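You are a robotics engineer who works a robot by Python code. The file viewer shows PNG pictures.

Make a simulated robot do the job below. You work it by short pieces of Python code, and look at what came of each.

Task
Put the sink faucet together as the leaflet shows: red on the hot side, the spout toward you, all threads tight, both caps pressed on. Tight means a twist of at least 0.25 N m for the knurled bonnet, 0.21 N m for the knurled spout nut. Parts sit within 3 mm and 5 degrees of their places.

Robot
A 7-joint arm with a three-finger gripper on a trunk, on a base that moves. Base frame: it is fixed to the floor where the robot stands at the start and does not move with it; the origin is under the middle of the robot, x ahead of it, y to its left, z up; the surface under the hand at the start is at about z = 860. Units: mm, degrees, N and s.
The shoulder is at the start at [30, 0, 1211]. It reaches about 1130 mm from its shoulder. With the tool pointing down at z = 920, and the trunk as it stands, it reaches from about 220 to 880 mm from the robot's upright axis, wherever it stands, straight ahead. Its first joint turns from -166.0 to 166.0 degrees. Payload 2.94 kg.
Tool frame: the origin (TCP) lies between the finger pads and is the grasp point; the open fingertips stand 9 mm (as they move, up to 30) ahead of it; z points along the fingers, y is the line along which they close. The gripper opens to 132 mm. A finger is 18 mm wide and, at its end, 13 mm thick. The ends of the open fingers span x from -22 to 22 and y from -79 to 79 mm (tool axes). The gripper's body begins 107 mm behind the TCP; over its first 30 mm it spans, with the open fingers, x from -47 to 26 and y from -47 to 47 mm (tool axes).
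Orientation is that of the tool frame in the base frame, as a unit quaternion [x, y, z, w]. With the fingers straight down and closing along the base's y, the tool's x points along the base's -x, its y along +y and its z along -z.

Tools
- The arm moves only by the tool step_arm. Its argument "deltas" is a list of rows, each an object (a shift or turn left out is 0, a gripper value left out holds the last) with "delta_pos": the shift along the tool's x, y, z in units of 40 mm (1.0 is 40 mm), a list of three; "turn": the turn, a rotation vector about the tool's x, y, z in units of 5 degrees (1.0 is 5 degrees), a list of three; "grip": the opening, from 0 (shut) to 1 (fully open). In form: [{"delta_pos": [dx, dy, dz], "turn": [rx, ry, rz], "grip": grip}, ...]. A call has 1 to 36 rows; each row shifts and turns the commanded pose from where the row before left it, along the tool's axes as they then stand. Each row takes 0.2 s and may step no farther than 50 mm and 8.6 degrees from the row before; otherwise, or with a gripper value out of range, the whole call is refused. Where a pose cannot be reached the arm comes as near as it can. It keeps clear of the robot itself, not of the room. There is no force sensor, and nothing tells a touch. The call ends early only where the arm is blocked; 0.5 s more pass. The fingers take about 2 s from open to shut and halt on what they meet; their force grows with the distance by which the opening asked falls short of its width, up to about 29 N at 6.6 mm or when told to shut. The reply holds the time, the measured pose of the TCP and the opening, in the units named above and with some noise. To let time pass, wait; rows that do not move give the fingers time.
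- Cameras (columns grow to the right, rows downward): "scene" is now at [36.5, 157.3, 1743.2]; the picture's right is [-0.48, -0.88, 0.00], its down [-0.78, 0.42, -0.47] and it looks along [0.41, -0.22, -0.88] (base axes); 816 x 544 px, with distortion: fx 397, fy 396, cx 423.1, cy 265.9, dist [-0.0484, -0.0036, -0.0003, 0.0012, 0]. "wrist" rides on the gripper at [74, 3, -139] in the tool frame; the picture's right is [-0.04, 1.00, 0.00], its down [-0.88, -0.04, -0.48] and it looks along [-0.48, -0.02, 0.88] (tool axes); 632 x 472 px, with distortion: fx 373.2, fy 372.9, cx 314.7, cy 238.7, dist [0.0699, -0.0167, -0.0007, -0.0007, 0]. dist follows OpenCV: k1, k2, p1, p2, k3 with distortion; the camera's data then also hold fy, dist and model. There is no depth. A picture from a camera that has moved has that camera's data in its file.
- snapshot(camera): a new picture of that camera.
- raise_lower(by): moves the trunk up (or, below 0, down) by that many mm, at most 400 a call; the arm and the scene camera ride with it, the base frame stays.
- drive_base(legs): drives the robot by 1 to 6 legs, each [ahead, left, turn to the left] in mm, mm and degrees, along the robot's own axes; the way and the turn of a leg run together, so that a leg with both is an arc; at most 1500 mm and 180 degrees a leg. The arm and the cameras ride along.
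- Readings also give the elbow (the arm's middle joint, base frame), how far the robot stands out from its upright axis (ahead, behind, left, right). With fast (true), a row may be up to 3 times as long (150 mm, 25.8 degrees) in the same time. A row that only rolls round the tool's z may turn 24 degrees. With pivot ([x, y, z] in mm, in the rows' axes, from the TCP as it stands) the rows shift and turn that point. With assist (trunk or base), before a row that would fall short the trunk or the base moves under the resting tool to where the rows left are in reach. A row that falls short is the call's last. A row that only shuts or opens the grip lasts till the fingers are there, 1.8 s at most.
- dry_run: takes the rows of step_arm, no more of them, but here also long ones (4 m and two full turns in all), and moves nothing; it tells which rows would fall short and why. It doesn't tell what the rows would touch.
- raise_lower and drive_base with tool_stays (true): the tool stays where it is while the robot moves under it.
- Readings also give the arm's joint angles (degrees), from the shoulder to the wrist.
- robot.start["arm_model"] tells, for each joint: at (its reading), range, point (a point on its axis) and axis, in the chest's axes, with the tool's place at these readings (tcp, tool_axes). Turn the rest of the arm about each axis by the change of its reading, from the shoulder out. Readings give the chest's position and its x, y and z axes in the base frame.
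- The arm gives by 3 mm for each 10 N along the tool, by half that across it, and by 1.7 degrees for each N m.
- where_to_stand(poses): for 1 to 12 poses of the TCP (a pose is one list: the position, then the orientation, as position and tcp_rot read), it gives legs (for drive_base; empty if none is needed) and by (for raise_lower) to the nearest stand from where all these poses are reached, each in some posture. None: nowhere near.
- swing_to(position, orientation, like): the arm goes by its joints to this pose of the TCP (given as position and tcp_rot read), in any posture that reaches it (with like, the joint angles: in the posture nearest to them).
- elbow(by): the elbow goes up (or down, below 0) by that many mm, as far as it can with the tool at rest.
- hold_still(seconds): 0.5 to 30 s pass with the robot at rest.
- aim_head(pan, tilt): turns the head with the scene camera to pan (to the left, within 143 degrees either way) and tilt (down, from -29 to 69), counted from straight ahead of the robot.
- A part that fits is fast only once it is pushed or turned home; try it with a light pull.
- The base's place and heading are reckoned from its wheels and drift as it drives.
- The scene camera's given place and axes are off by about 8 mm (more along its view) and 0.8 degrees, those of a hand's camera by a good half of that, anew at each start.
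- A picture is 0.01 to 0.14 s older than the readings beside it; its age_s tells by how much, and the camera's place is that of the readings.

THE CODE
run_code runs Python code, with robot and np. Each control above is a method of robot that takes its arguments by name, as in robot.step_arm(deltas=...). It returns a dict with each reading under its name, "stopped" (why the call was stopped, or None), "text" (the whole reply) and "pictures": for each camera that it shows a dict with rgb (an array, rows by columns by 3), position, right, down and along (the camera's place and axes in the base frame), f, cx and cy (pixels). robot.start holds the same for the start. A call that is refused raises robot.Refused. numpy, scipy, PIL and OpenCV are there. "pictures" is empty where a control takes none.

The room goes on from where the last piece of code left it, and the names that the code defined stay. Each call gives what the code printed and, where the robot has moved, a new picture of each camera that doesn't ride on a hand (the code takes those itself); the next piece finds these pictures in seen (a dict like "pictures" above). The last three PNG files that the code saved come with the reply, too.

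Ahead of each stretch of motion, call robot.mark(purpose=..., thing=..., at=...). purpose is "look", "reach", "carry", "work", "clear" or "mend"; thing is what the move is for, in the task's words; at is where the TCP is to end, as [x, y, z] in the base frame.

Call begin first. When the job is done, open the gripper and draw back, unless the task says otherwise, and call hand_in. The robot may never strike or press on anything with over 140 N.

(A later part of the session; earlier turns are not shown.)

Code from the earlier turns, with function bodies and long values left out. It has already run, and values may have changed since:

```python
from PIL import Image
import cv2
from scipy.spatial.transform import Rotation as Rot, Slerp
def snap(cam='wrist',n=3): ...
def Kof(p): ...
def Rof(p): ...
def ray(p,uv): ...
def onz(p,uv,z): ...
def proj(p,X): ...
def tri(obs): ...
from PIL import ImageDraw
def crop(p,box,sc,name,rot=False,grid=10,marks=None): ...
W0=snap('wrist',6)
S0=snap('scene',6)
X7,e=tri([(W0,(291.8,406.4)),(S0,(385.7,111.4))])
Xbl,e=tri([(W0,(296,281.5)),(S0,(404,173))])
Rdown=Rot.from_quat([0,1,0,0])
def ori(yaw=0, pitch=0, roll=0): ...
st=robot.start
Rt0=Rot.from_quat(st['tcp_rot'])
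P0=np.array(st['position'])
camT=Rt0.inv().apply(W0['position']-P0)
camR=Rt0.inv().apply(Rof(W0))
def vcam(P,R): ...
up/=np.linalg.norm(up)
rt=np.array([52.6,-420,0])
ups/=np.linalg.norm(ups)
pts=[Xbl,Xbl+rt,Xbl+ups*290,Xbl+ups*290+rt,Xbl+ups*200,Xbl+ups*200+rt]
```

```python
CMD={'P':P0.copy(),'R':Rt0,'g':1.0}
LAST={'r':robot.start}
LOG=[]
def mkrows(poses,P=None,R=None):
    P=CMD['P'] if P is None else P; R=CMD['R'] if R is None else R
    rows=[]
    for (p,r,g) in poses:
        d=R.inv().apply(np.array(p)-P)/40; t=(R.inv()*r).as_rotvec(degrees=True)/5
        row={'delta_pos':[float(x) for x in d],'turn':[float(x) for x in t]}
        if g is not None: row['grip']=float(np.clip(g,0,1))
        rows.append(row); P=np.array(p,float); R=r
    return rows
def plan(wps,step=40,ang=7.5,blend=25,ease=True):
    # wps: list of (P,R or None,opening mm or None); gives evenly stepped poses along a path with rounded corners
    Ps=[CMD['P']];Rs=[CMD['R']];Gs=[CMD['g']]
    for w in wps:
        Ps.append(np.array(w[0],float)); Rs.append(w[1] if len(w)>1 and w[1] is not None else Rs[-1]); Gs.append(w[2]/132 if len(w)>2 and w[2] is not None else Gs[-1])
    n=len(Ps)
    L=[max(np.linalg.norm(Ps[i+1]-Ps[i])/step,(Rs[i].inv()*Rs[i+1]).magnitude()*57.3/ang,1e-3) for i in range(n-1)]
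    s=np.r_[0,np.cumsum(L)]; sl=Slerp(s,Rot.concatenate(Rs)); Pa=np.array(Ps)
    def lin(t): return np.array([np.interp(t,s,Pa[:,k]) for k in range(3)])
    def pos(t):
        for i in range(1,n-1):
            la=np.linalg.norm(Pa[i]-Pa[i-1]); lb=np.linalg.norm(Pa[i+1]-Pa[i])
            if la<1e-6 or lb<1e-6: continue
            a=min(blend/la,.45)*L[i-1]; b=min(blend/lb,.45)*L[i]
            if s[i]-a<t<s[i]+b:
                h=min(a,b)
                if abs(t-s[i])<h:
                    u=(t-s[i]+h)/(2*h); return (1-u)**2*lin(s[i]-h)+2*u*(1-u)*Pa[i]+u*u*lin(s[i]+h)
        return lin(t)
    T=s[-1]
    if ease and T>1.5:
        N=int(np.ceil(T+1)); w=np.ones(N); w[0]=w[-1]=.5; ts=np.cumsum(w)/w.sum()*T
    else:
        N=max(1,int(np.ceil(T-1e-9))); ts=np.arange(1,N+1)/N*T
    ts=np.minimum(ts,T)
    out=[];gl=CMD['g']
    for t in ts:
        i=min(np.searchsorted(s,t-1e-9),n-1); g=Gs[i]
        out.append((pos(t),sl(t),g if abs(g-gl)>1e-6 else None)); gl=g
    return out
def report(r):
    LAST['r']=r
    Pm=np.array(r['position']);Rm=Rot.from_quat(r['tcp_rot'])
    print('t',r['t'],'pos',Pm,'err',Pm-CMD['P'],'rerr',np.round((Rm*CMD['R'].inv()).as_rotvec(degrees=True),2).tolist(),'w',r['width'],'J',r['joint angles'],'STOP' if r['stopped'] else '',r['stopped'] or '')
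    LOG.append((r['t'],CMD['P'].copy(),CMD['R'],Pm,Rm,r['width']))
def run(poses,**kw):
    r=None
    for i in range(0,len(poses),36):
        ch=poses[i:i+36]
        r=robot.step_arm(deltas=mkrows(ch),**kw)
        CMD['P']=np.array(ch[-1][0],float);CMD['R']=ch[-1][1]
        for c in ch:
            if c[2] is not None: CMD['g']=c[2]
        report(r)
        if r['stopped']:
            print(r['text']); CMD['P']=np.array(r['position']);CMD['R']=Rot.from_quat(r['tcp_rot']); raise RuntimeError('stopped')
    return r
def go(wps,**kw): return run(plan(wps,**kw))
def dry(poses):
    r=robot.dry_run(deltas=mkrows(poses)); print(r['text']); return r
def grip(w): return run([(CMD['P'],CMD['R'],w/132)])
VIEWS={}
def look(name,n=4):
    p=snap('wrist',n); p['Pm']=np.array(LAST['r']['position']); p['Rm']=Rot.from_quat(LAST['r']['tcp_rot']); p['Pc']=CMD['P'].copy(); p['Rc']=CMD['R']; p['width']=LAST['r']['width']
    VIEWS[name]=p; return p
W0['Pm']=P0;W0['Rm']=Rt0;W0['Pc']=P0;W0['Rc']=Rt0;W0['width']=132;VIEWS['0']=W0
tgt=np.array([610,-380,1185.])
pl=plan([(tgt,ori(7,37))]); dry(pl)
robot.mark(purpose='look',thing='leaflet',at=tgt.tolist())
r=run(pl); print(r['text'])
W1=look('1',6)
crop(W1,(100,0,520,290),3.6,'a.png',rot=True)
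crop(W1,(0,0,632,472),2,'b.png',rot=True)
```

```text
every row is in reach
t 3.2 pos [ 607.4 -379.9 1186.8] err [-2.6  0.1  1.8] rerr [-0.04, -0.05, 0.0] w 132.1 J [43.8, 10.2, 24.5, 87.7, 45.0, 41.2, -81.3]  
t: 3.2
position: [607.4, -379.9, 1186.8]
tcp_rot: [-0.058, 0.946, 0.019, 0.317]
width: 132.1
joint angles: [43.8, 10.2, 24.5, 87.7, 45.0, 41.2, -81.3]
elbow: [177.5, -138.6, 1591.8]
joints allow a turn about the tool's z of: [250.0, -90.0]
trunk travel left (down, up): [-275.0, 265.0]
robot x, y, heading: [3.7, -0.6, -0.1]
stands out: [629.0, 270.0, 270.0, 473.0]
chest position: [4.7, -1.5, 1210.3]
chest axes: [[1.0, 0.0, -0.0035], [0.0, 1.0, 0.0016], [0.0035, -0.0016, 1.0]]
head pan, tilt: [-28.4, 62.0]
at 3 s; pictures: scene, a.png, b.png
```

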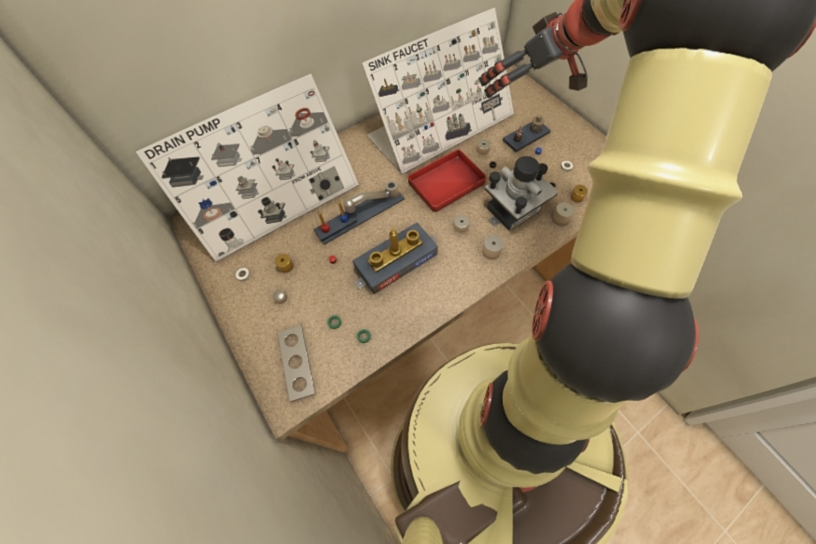

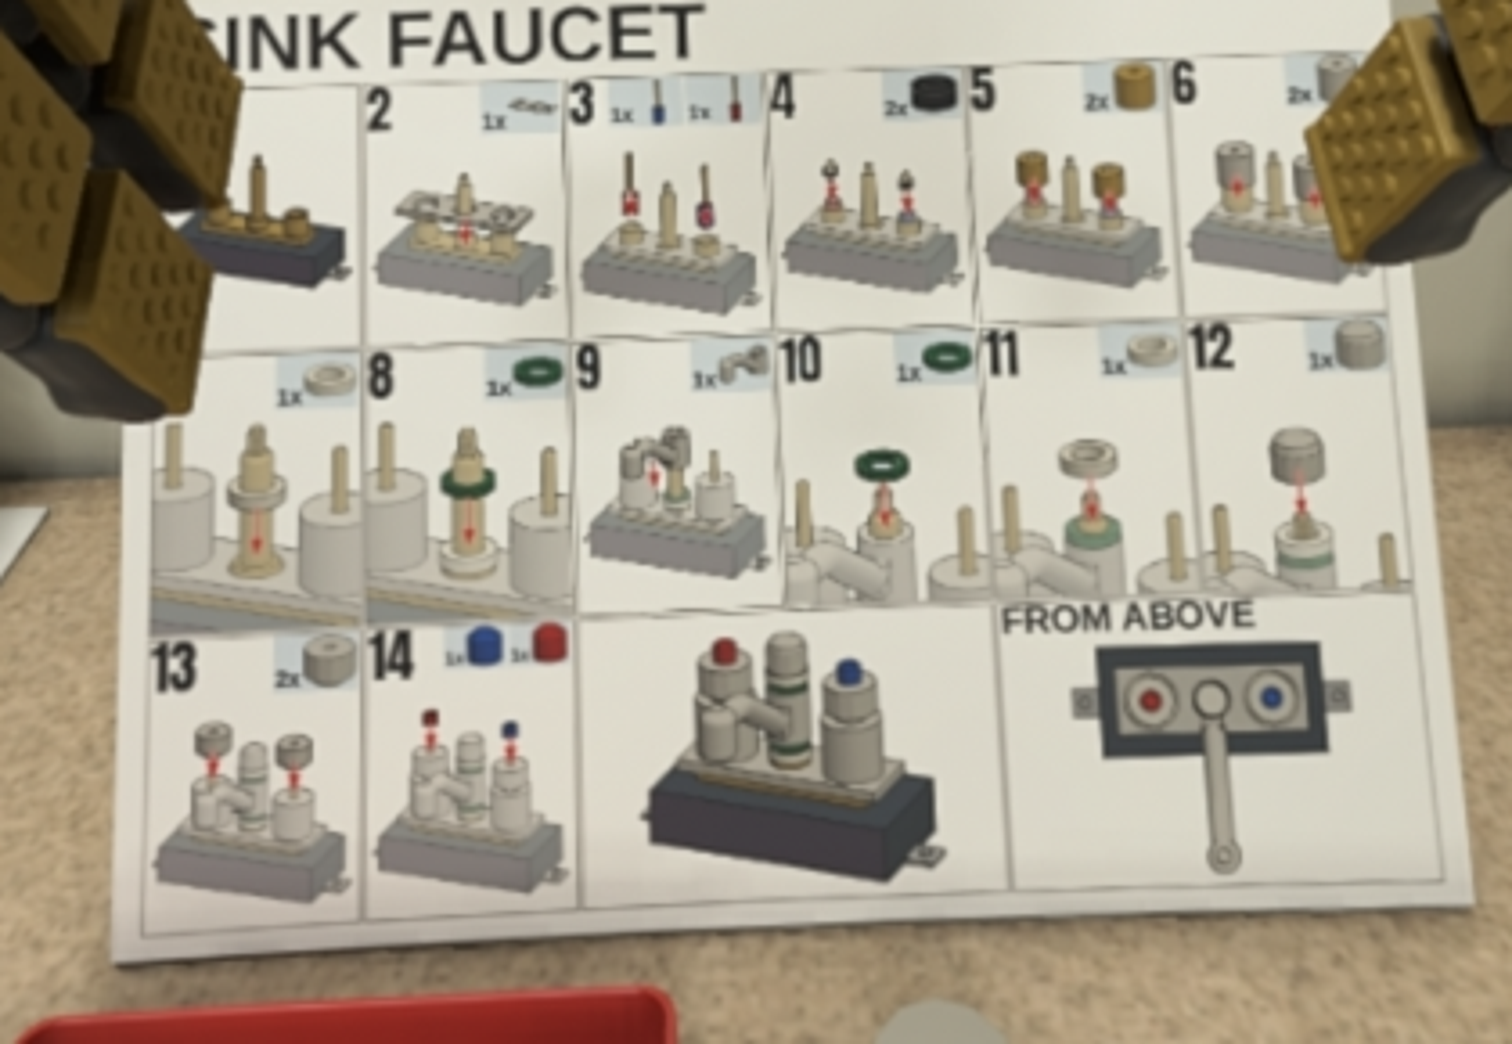

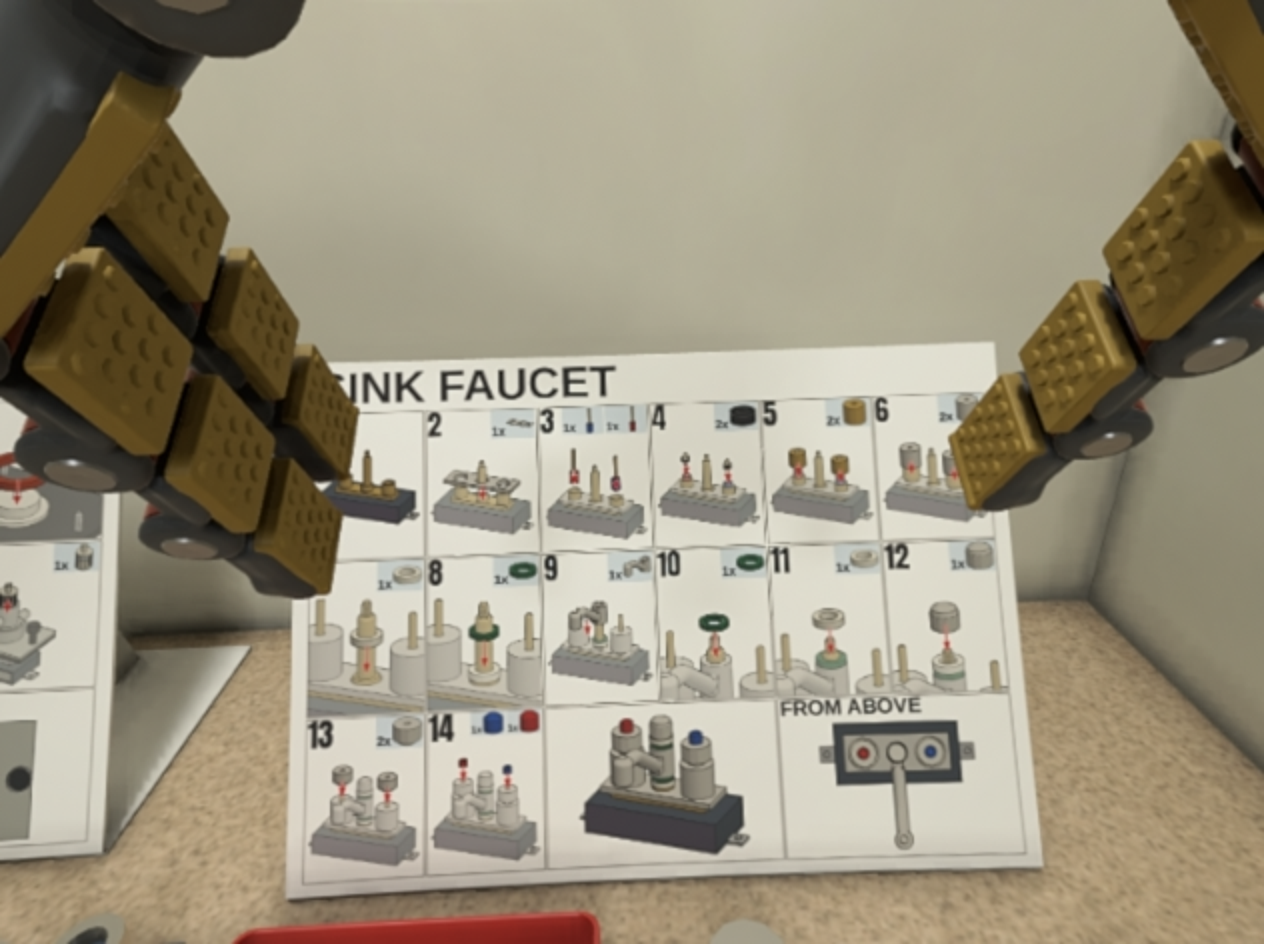

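```python
W1=look('1',12)
crop(W1,(130,190,370,280),6.4,'a.png',rot=True)
crop(W1,(110,35,370,135),6,'b.png',rot=True)
S1=snap('scene',10)
crop(S1,(440,110,610,260),9,'c.png')
ps=[robot.snapshot(camera='wrist')['pictures']['wrist'] for i in range(6)]
for p in ps: print(np.round(p['position'],2).tolist(),np.round(p['along'],4).tolist())
print(S1['position'],S0['position'])
```

```text
[465.0, -394.9, 1253.4] [0.9045, 0.0919, -0.4164]
[465.0, -394.9, 1253.4] [0.9045, 0.0919, -0.4164]
[465.0, -394.9, 1253.4] [0.9045, 0.0919, -0.4164]
[465.0, -394.9, 1253.4] [0.9045, 0.0919, -0.4164]
[465.0, -394.9, 1253.4] [0.9045, 0.0919, -0.4164]
[465.0, -394.9, 1253.4] [0.9045, 0.0919, -0.4164]
[  36.9  154.2 1743.5] [  36.5  157.3 1743.2]
at 3 s; pictures: a.png, b.png, c.png
```

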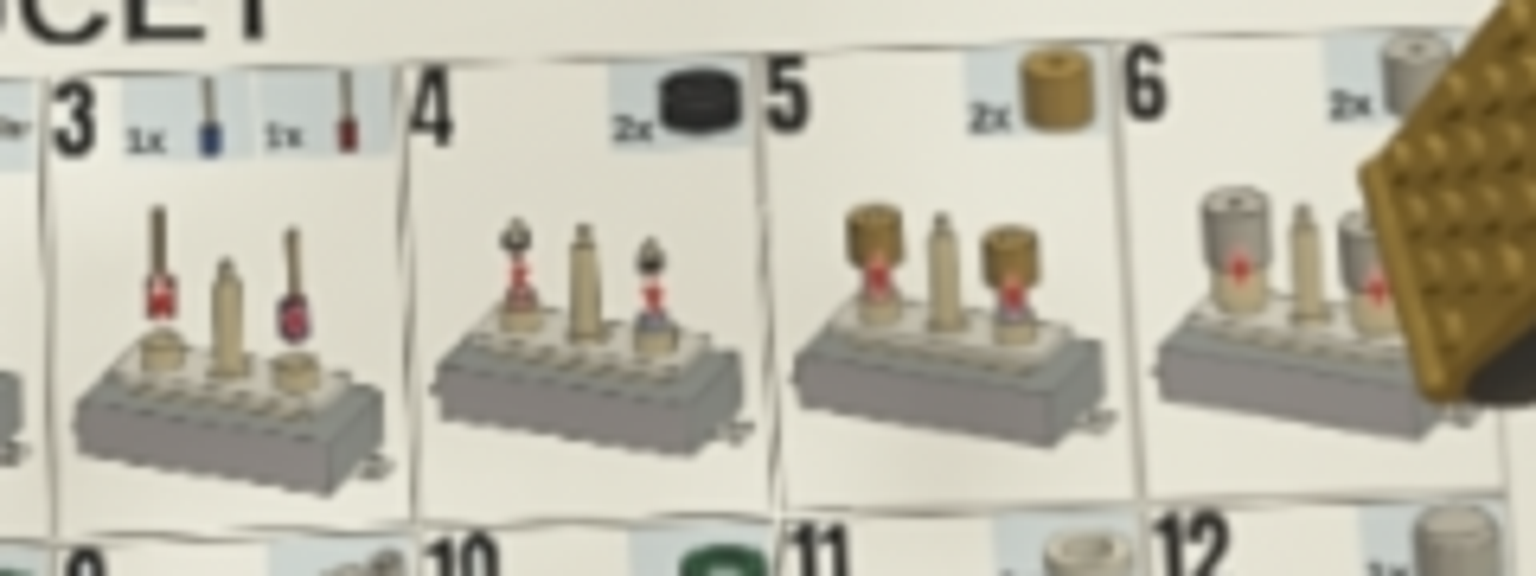

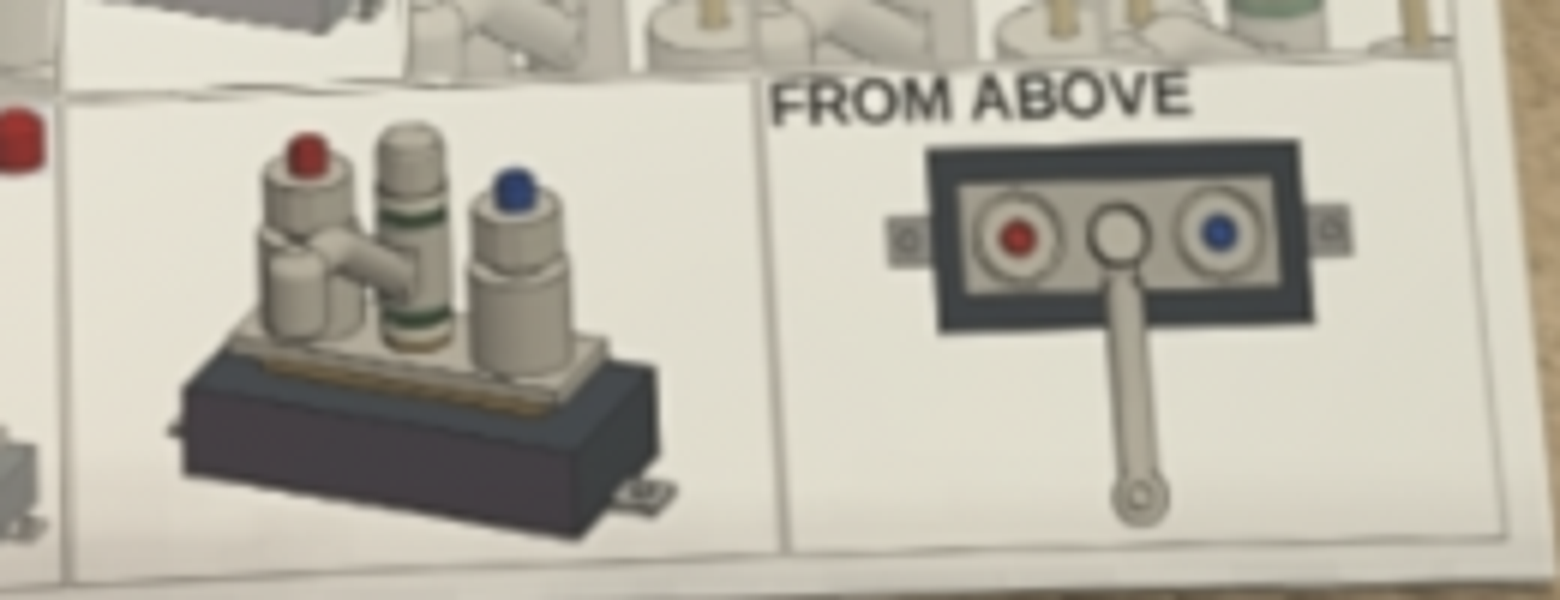

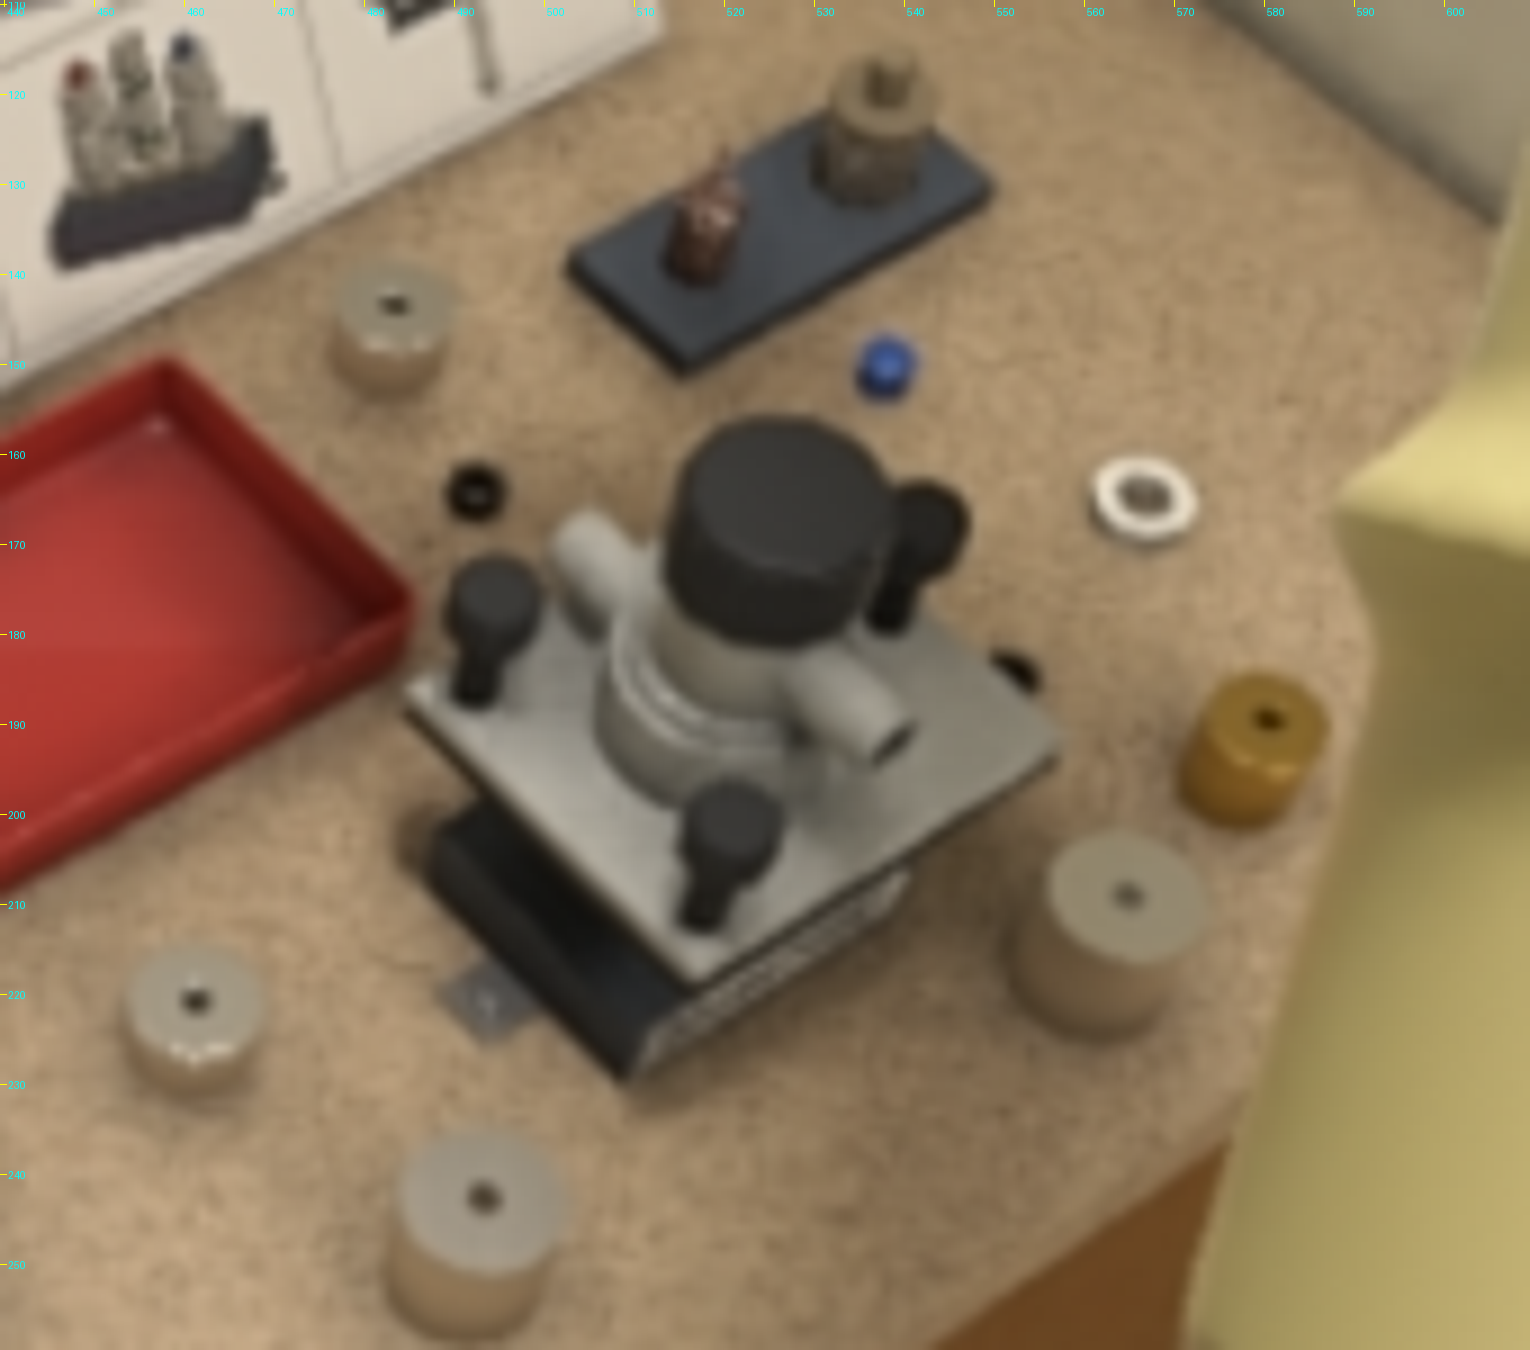

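```python
print(W1['Rm'].inv().apply(W1['position']-W1['Pm']))
robot.mark(purpose='reach',thing='deck plate',at=[370,302,885])
r=go([((490,-10,1070),ori(-3,0),80)])
W2=look('2',6)
print(W2['Rm'].inv().apply(W2['position']-W2['Pm']), W2['Rc'].inv().apply(W2['position']-W2['Pc']))
crop(W2,(0,0,632,472),2.4,'a.png',grid=20)
```

```text
[  74.1    2.4 -139.4]
t 6.8 pos [ 488.   -11.4 1070. ] err [-2.  -1.4  0. ] rerr [-0.23, -0.11, -0.21] w 80.2 J [1.4, 1.6, 24.8, 110.8, -0.2, 42.5, 2.1]  
[  72.1    2.7 -140.1] [  74.3    2.  -139.9]
at 7 s; pictures: scene, a.png
```

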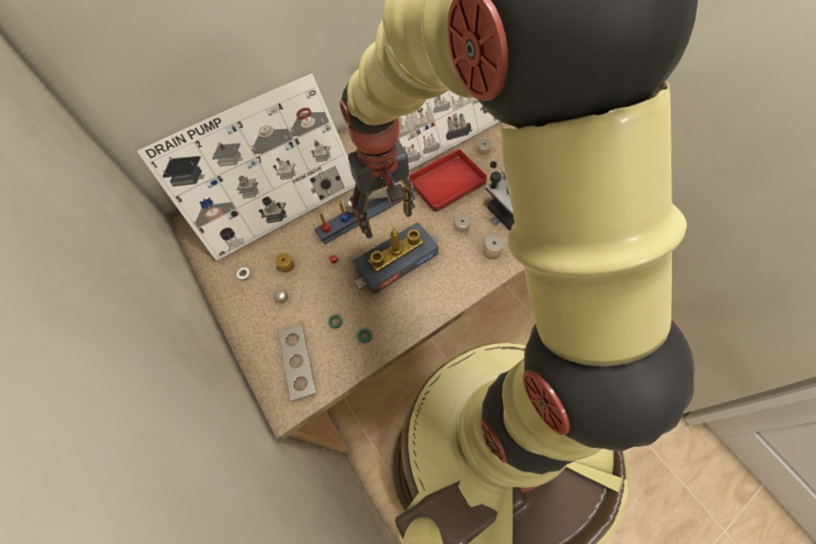

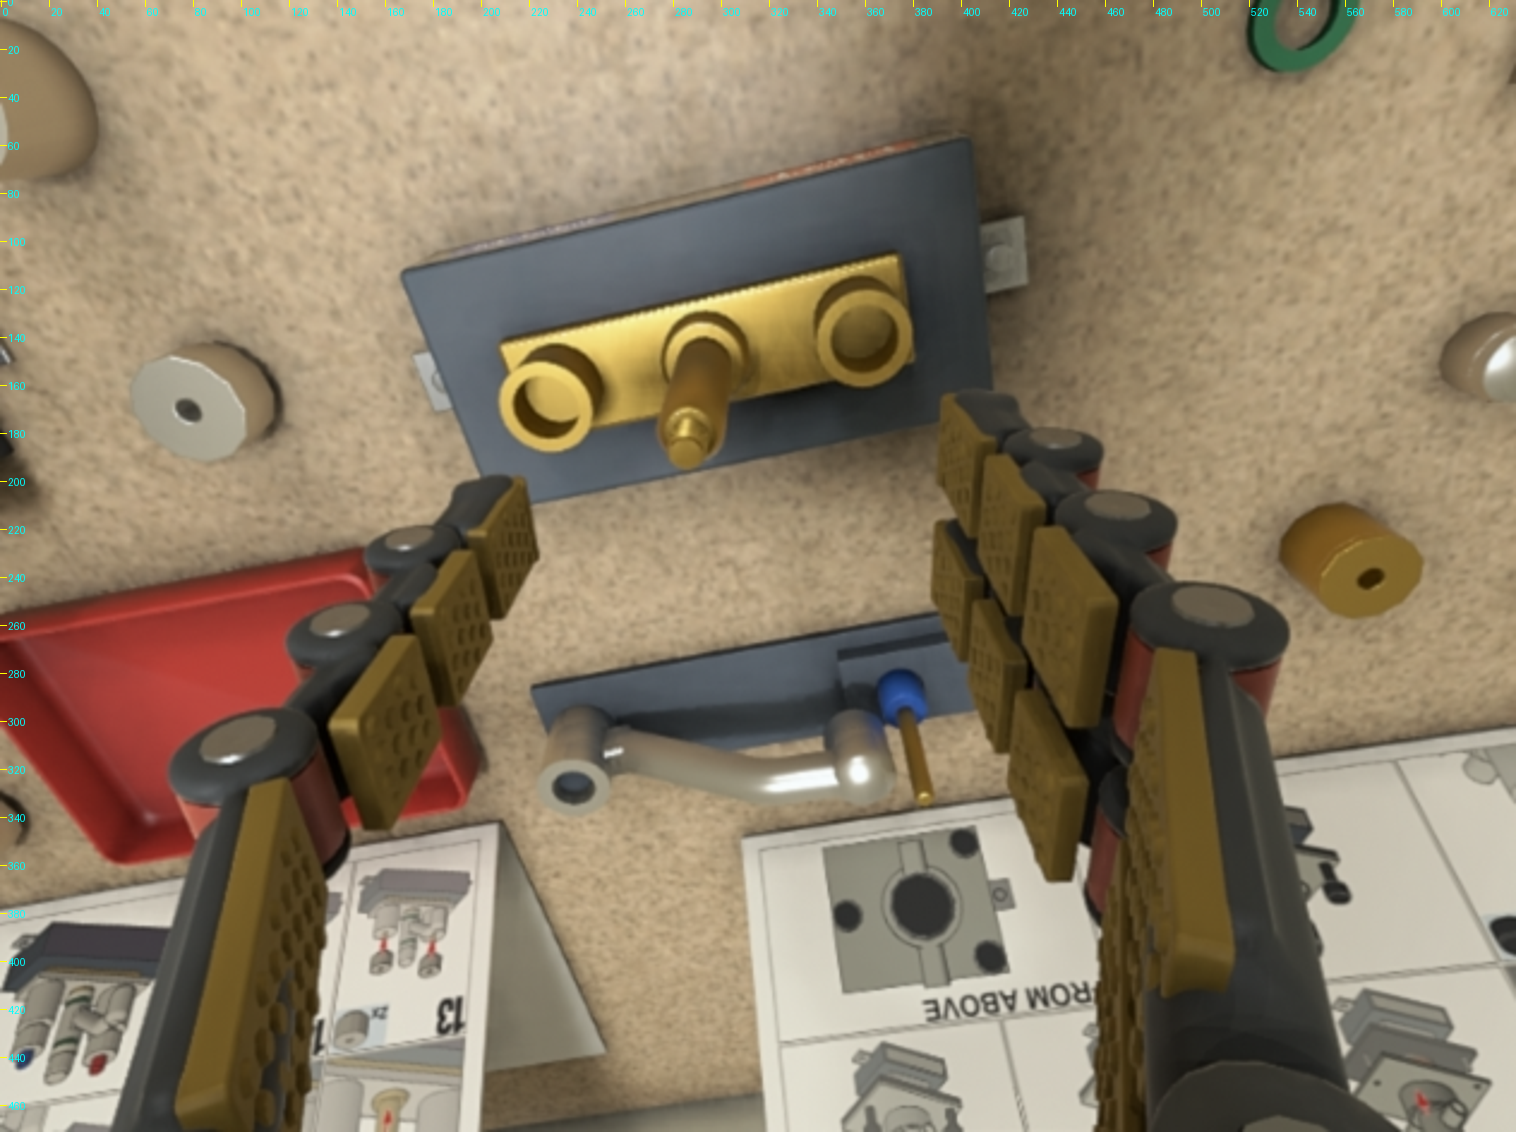

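```python
np.set_printoptions(precision=2,suppress=True,linewidth=160)
for i in range(4):
    r=robot.hold_still(seconds=0.5); p=robot.snapshot(camera='wrist')['pictures']['wrist']
    print(r['position'],r['tcp_rot'],r['width'],p['position'],p['along']*100,p['right']*100,r['chest position'],r['joint angles'])
print(W2['position'],W2['along']*100)
crop(W2,(190,90,400,215),7,'a.png')
crop(W2,(200,240,420,360),7,'b.png')
```

```text
[488.2, -11.4, 1070.2] [0.028, 1.0, -0.002, 0.001] 80.2 [ 416.1   -4.1 1210. ] [ 47.46  -5.22 -87.87] [10.16 99.48 -0.43] [4.5, 0.8, 1210.5] [1.4, 1.6, 24.8, 110.7, -0.3, 42.6, 2.1]
[488.2, -11.4, 1070.2] [0.028, 1.0, -0.002, 0.001] 80.2 [ 416.    -4.1 1210. ] [ 47.46  -5.22 -87.87] [10.15 99.48 -0.43] [4.5, 0.8, 1210.5] [1.4, 1.6, 24.8, 110.7, -0.3, 42.6, 2.1]
[488.2, -11.4, 1070.2] [0.028, 1.0, -0.002, 0.001] 80.2 [ 416.    -4.1 1210. ] [ 47.46  -5.22 -87.87] [10.15 99.48 -0.43] [4.5, 0.8, 1210.6] [1.4, 1.6, 24.8, 110.7, -0.3, 42.6, 2.1]
[488.2, -11.4, 1070.2] [0.028, 1.0, -0.002, 0.001] 80.2 [ 416.    -4.1 1210. ] [ 47.46  -5.22 -87.87] [10.15 99.48 -0.43] [4.5, 0.8, 1210.5] [1.4, 1.6, 24.8, 110.7, -0.3, 42.6, 2.1]
[ 415.9   -4.1 1209.9] [ 47.45  -5.2  -87.87]
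at 9 s; pictures: scene, a.png, b.png
```

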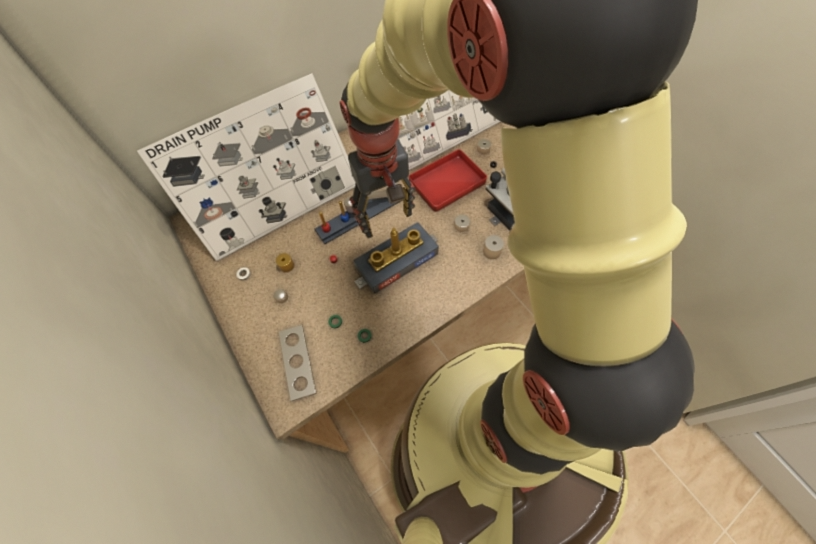

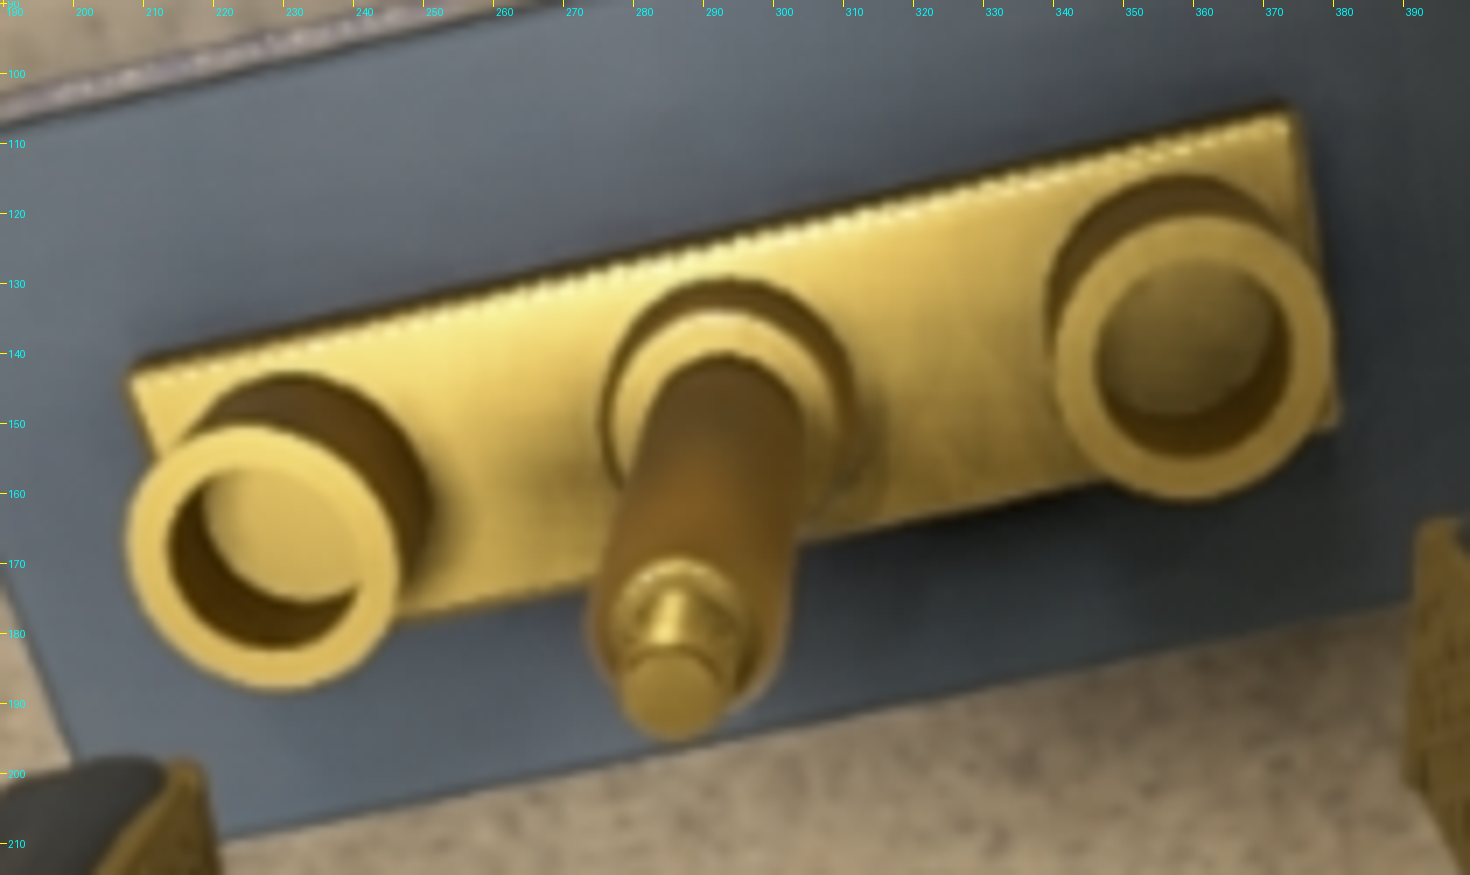

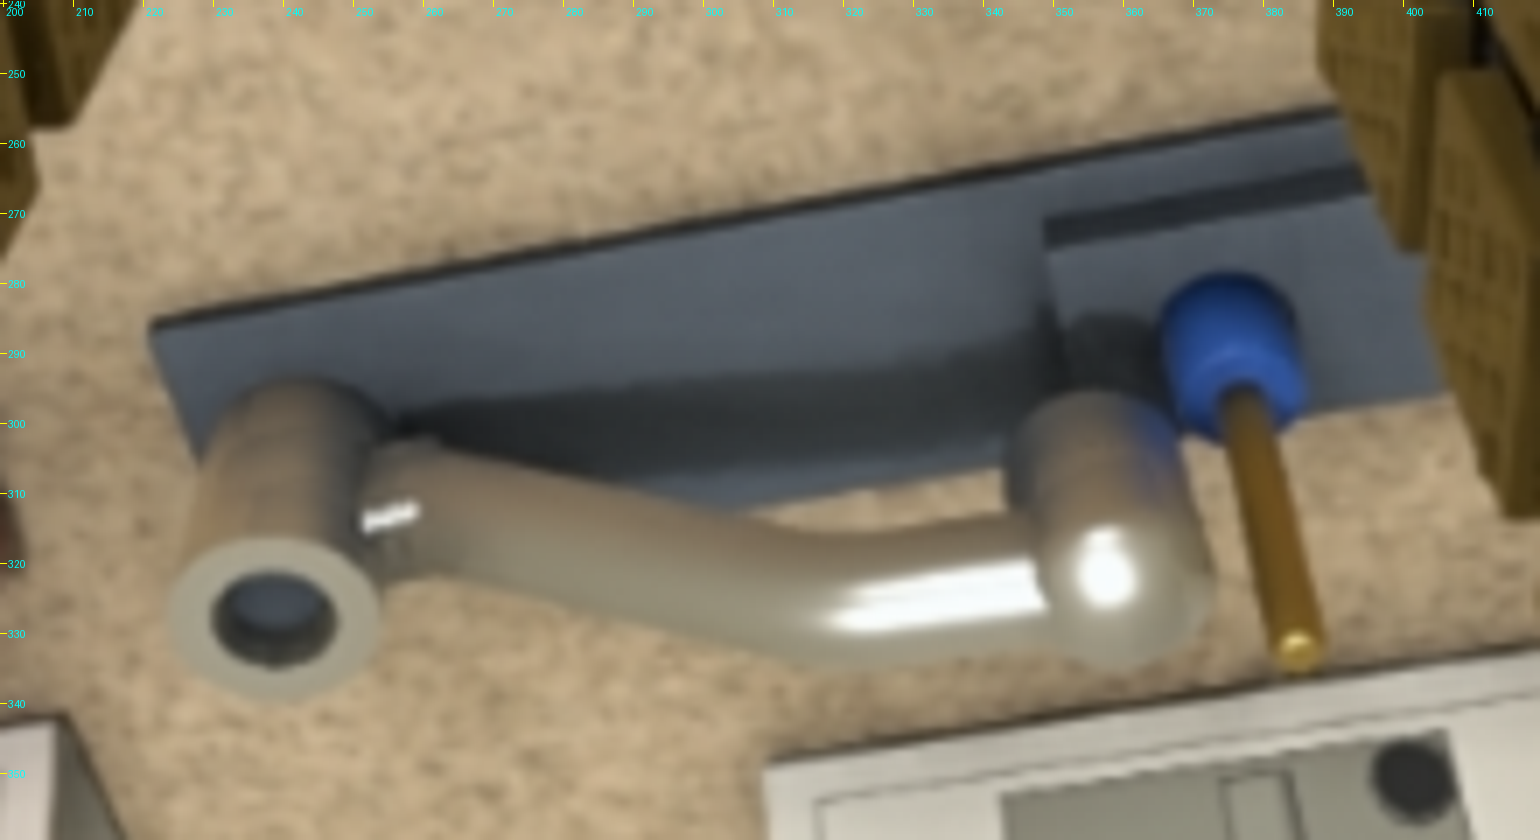

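```python
r=go([((450,120,1060),None),((372,300,975),ori(-10.7,0),80)],blend=60)
W3=look('3',6)
print(W3['Rm'].inv().apply(W3['position']-W3['Pm']), W3['Rc'].inv().apply(W3['position']-W3['Pc']))
crop(W3,(0,0,632,472),2.4,'a.png',grid=20)
```

```text
t 11.3 pos [373.7 298.9 977. ] err [ 1.7 -1.1  2. ] rerr [-0.34, 0.03, 0.03] w 80.2 J [-41.2, 7.5, 31.4, 110.2, -0.5, 30.8, 52.4]  
[  75.53    2.43 -139.06] [  73.74    2.45 -141.  ]
at 11 s; pictures: scene, a.png
```

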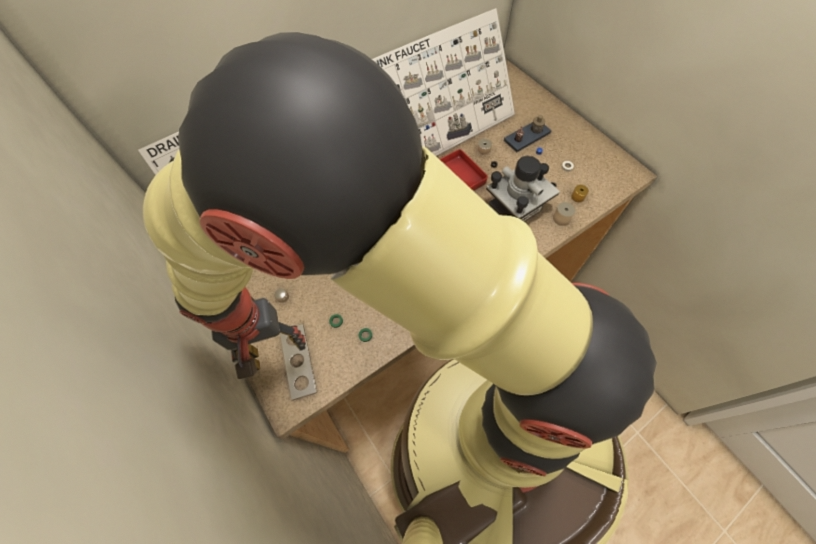

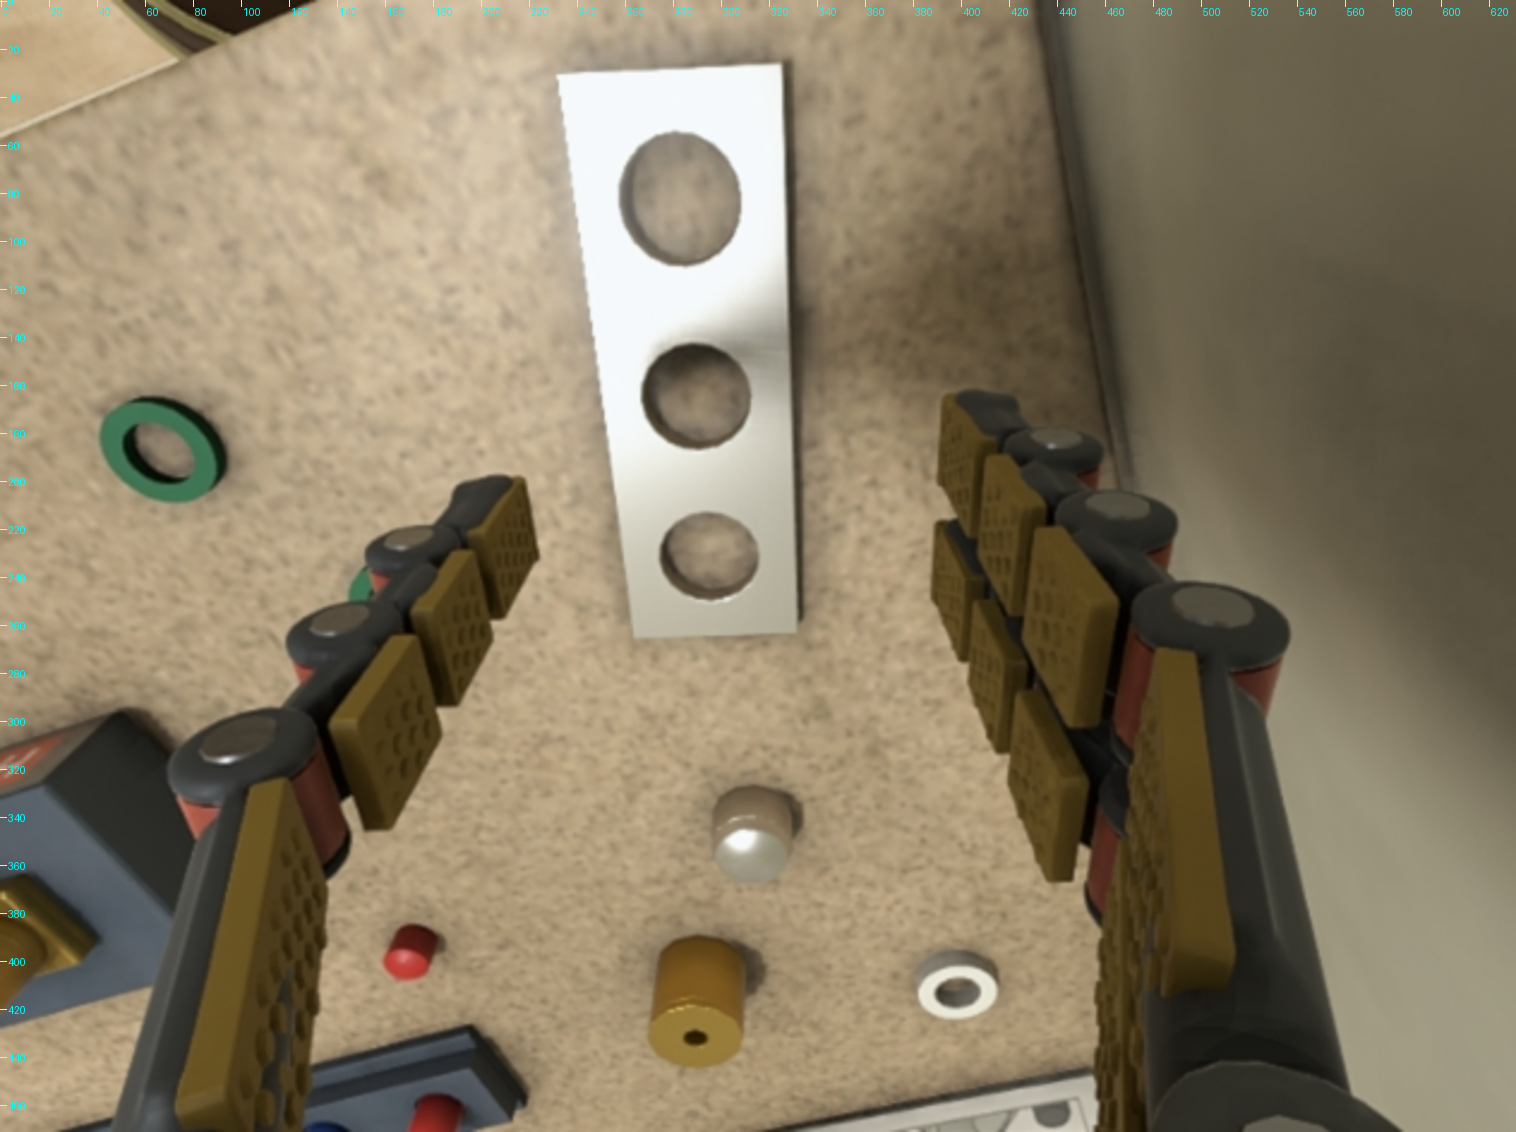

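```python
from scipy.optimize import least_squares
from scipy import ndimage as ndi
CAL={'dt':np.zeros(3),'dr':np.zeros(3),'z':855.}
def corr(p,dt=None,dr=None,own=None):
    # camera with mount correction (dt, dr in camera axes) and an own correction (base axes)
    dt=CAL['dt'] if dt is None else dt; dr=CAL['dr'] if dr is None else dr
    M=Rof(p); q=dict(p); pos=p['position']+dt@M
    M2=Rot.from_rotvec(dr,degrees=True).as_matrix()@M
    if own is not None:
        pos=pos+own[:3]; M2=M2@Rot.from_rotvec(own[3:],degrees=True).as_matrix().T
    q['position']=pos; q['right'],q['down'],q['along']=M2; return q
def tablemask(p):
    im=cv2.GaussianBlur(p['rgb'],(0,0),1.5).astype(float); s=im.sum(2)+1
    r=im[...,0]/s; b=im[...,2]/s
    m=(r>0.372)&(r<0.425)&(b>0.225)&(b<0.295)&(s>260)
    return ndi.binary_erosion(ndi.binary_closing(m,iterations=1),iterations=4)
def rectify(p,z,box,res):
    xs=np.arange(box[0],box[1],res); ys=np.arange(box[2],box[3],res)
    X,Y=np.meshgrid(xs,ys,indexing='ij'); P=np.c_[X.ravel(),Y.ravel(),np.full(X.size,z)]
    Xc=(P-p['position'])@Rof(p).T; zz=np.maximum(Xc[:,2],1e-3); x=Xc[:,0]/zz;y=Xc[:,1]/zz; r2=x*x+y*y; k1,k2,p1,p2,_=p['dist']
    ok=(Xc[:,2]>10)&(r2<1.6); f=1+k1*r2+k2*r2*r2
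    u=p['f']*(x*f+2*p1*x*y+p2*(r2+2*x*x))+p['cx']; v=p['fy']*(y*f+p1*(r2+2*y*y)+2*p2*x*y)+p['cy']
    u[~ok]=-99; return u.reshape(X.shape).astype('f4'),v.reshape(X.shape).astype('f4'),xs,ys
RES=0.6;BOX=(260,860,-680,440)
def rect_tex(p):
    q=corr(p,own=p.get('own')); u,v,xs,ys=rectify(q,CAL['z'],BOX,RES)
    g=np.log(p['rgb'].astype('f4').mean(2)+5)
    im=cv2.remap(g,u,v,cv2.INTER_CUBIC); m=cv2.remap(tablemask(p).astype('u1'),u,v,cv2.INTER_NEAREST)
    im=cv2.GaussianBlur(im,(0,0),1.2)-cv2.GaussianBlur(im,(0,0),5)
    return im,m,q
MATCH={}
def match(a,b,srch=14,h=18,stepp=26,thr=0.6,cache={}):
    ia,ma,qa=cache[a] if a in cache else rect_tex(VIEWS[a]); ib,mb,qb=cache[b] if b in cache else rect_tex(VIEWS[b])
    both=cv2.erode(ma&mb,np.ones((2*h+1,2*h+1),'u1')); out=[]
    for i in range(h+srch,ia.shape[0]-h-srch,stepp):
        for j in range(h+srch,ia.shape[1]-h-srch,stepp):
            if not both[i,j]: continue
            c=cv2.matchTemplate(ib[i-h-srch:i+h+srch+1,j-h-srch:j+h+srch+1],ia[i-h:i+h+1,j-h:j+h+1],cv2.TM_CCOEFF_NORMED)
            k,l=np.unravel_index(c.argmax(),c.shape)
            if c[k,l]<thr or min(k,l)==0 or max(k,l)==2*srch: continue
            dk=.5*(c[k-1,l]-c[k+1,l])/(c[k-1,l]-2*c[k,l]+c[k+1,l]); dl=.5*(c[k,l-1]-c[k,l+1])/(c[k,l-1]-2*c[k,l]+c[k,l+1])
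            A=[BOX[0]+i*RES,BOX[2]+j*RES,CAL['z']]; B=[A[0]+(k+dk-srch)*RES,A[1]+(l+dl-srch)*RES,CAL['z']]
            out.append((A,B,c[k,l]))
    if len(out)<4: MATCH.pop((a,b),None); return 0
    A=np.array([o[0] for o in out]);B=np.array([o[1] for o in out])
    MATCH[(a,b)]=(proj(qa,A),proj(qb,B)); return len(out),np.median(B-A,0)[:2],np.mean([o[2] for o in out])
for z in (845,855,865):
    CAL['z']=z
    print(z,[match(a,b,srch=22) for a,b in [('0','2'),('2','3'),('0','3'),('0','1')]])
Image.fromarray((tablemask(W3)*255).astype('u1')).save('a.png')
```

```text
845 [(149, array([ 1.67, -5.88]), np.float32(0.9658725)), 0, 0, (18, array([-1.8, 10.7]), np.float32(0.96403056))]
855 [(156, array([ 0.76, -3.4 ]), np.float32(0.9668646)), (61, array([ 1.04, -5.2 ]), np.float32(0.9651407)), (44, array([ 2.04, -7.63]), np.float32(0.9660154)), (21, array([-1.88,  3.68]), np.float32(0.9662722))]
865 [(144, array([-0.46, -0.87]), np.float32(0.9689323)), (53, array([-4.66,  5.07]), np.float32(0.96428335)), (43, array([-4.27,  4.21]), np.float32(0.9586356)), (22, array([-1.99, -3.46]), np.float32(0.9628941))]
at 11 s; pictures: a.png
```

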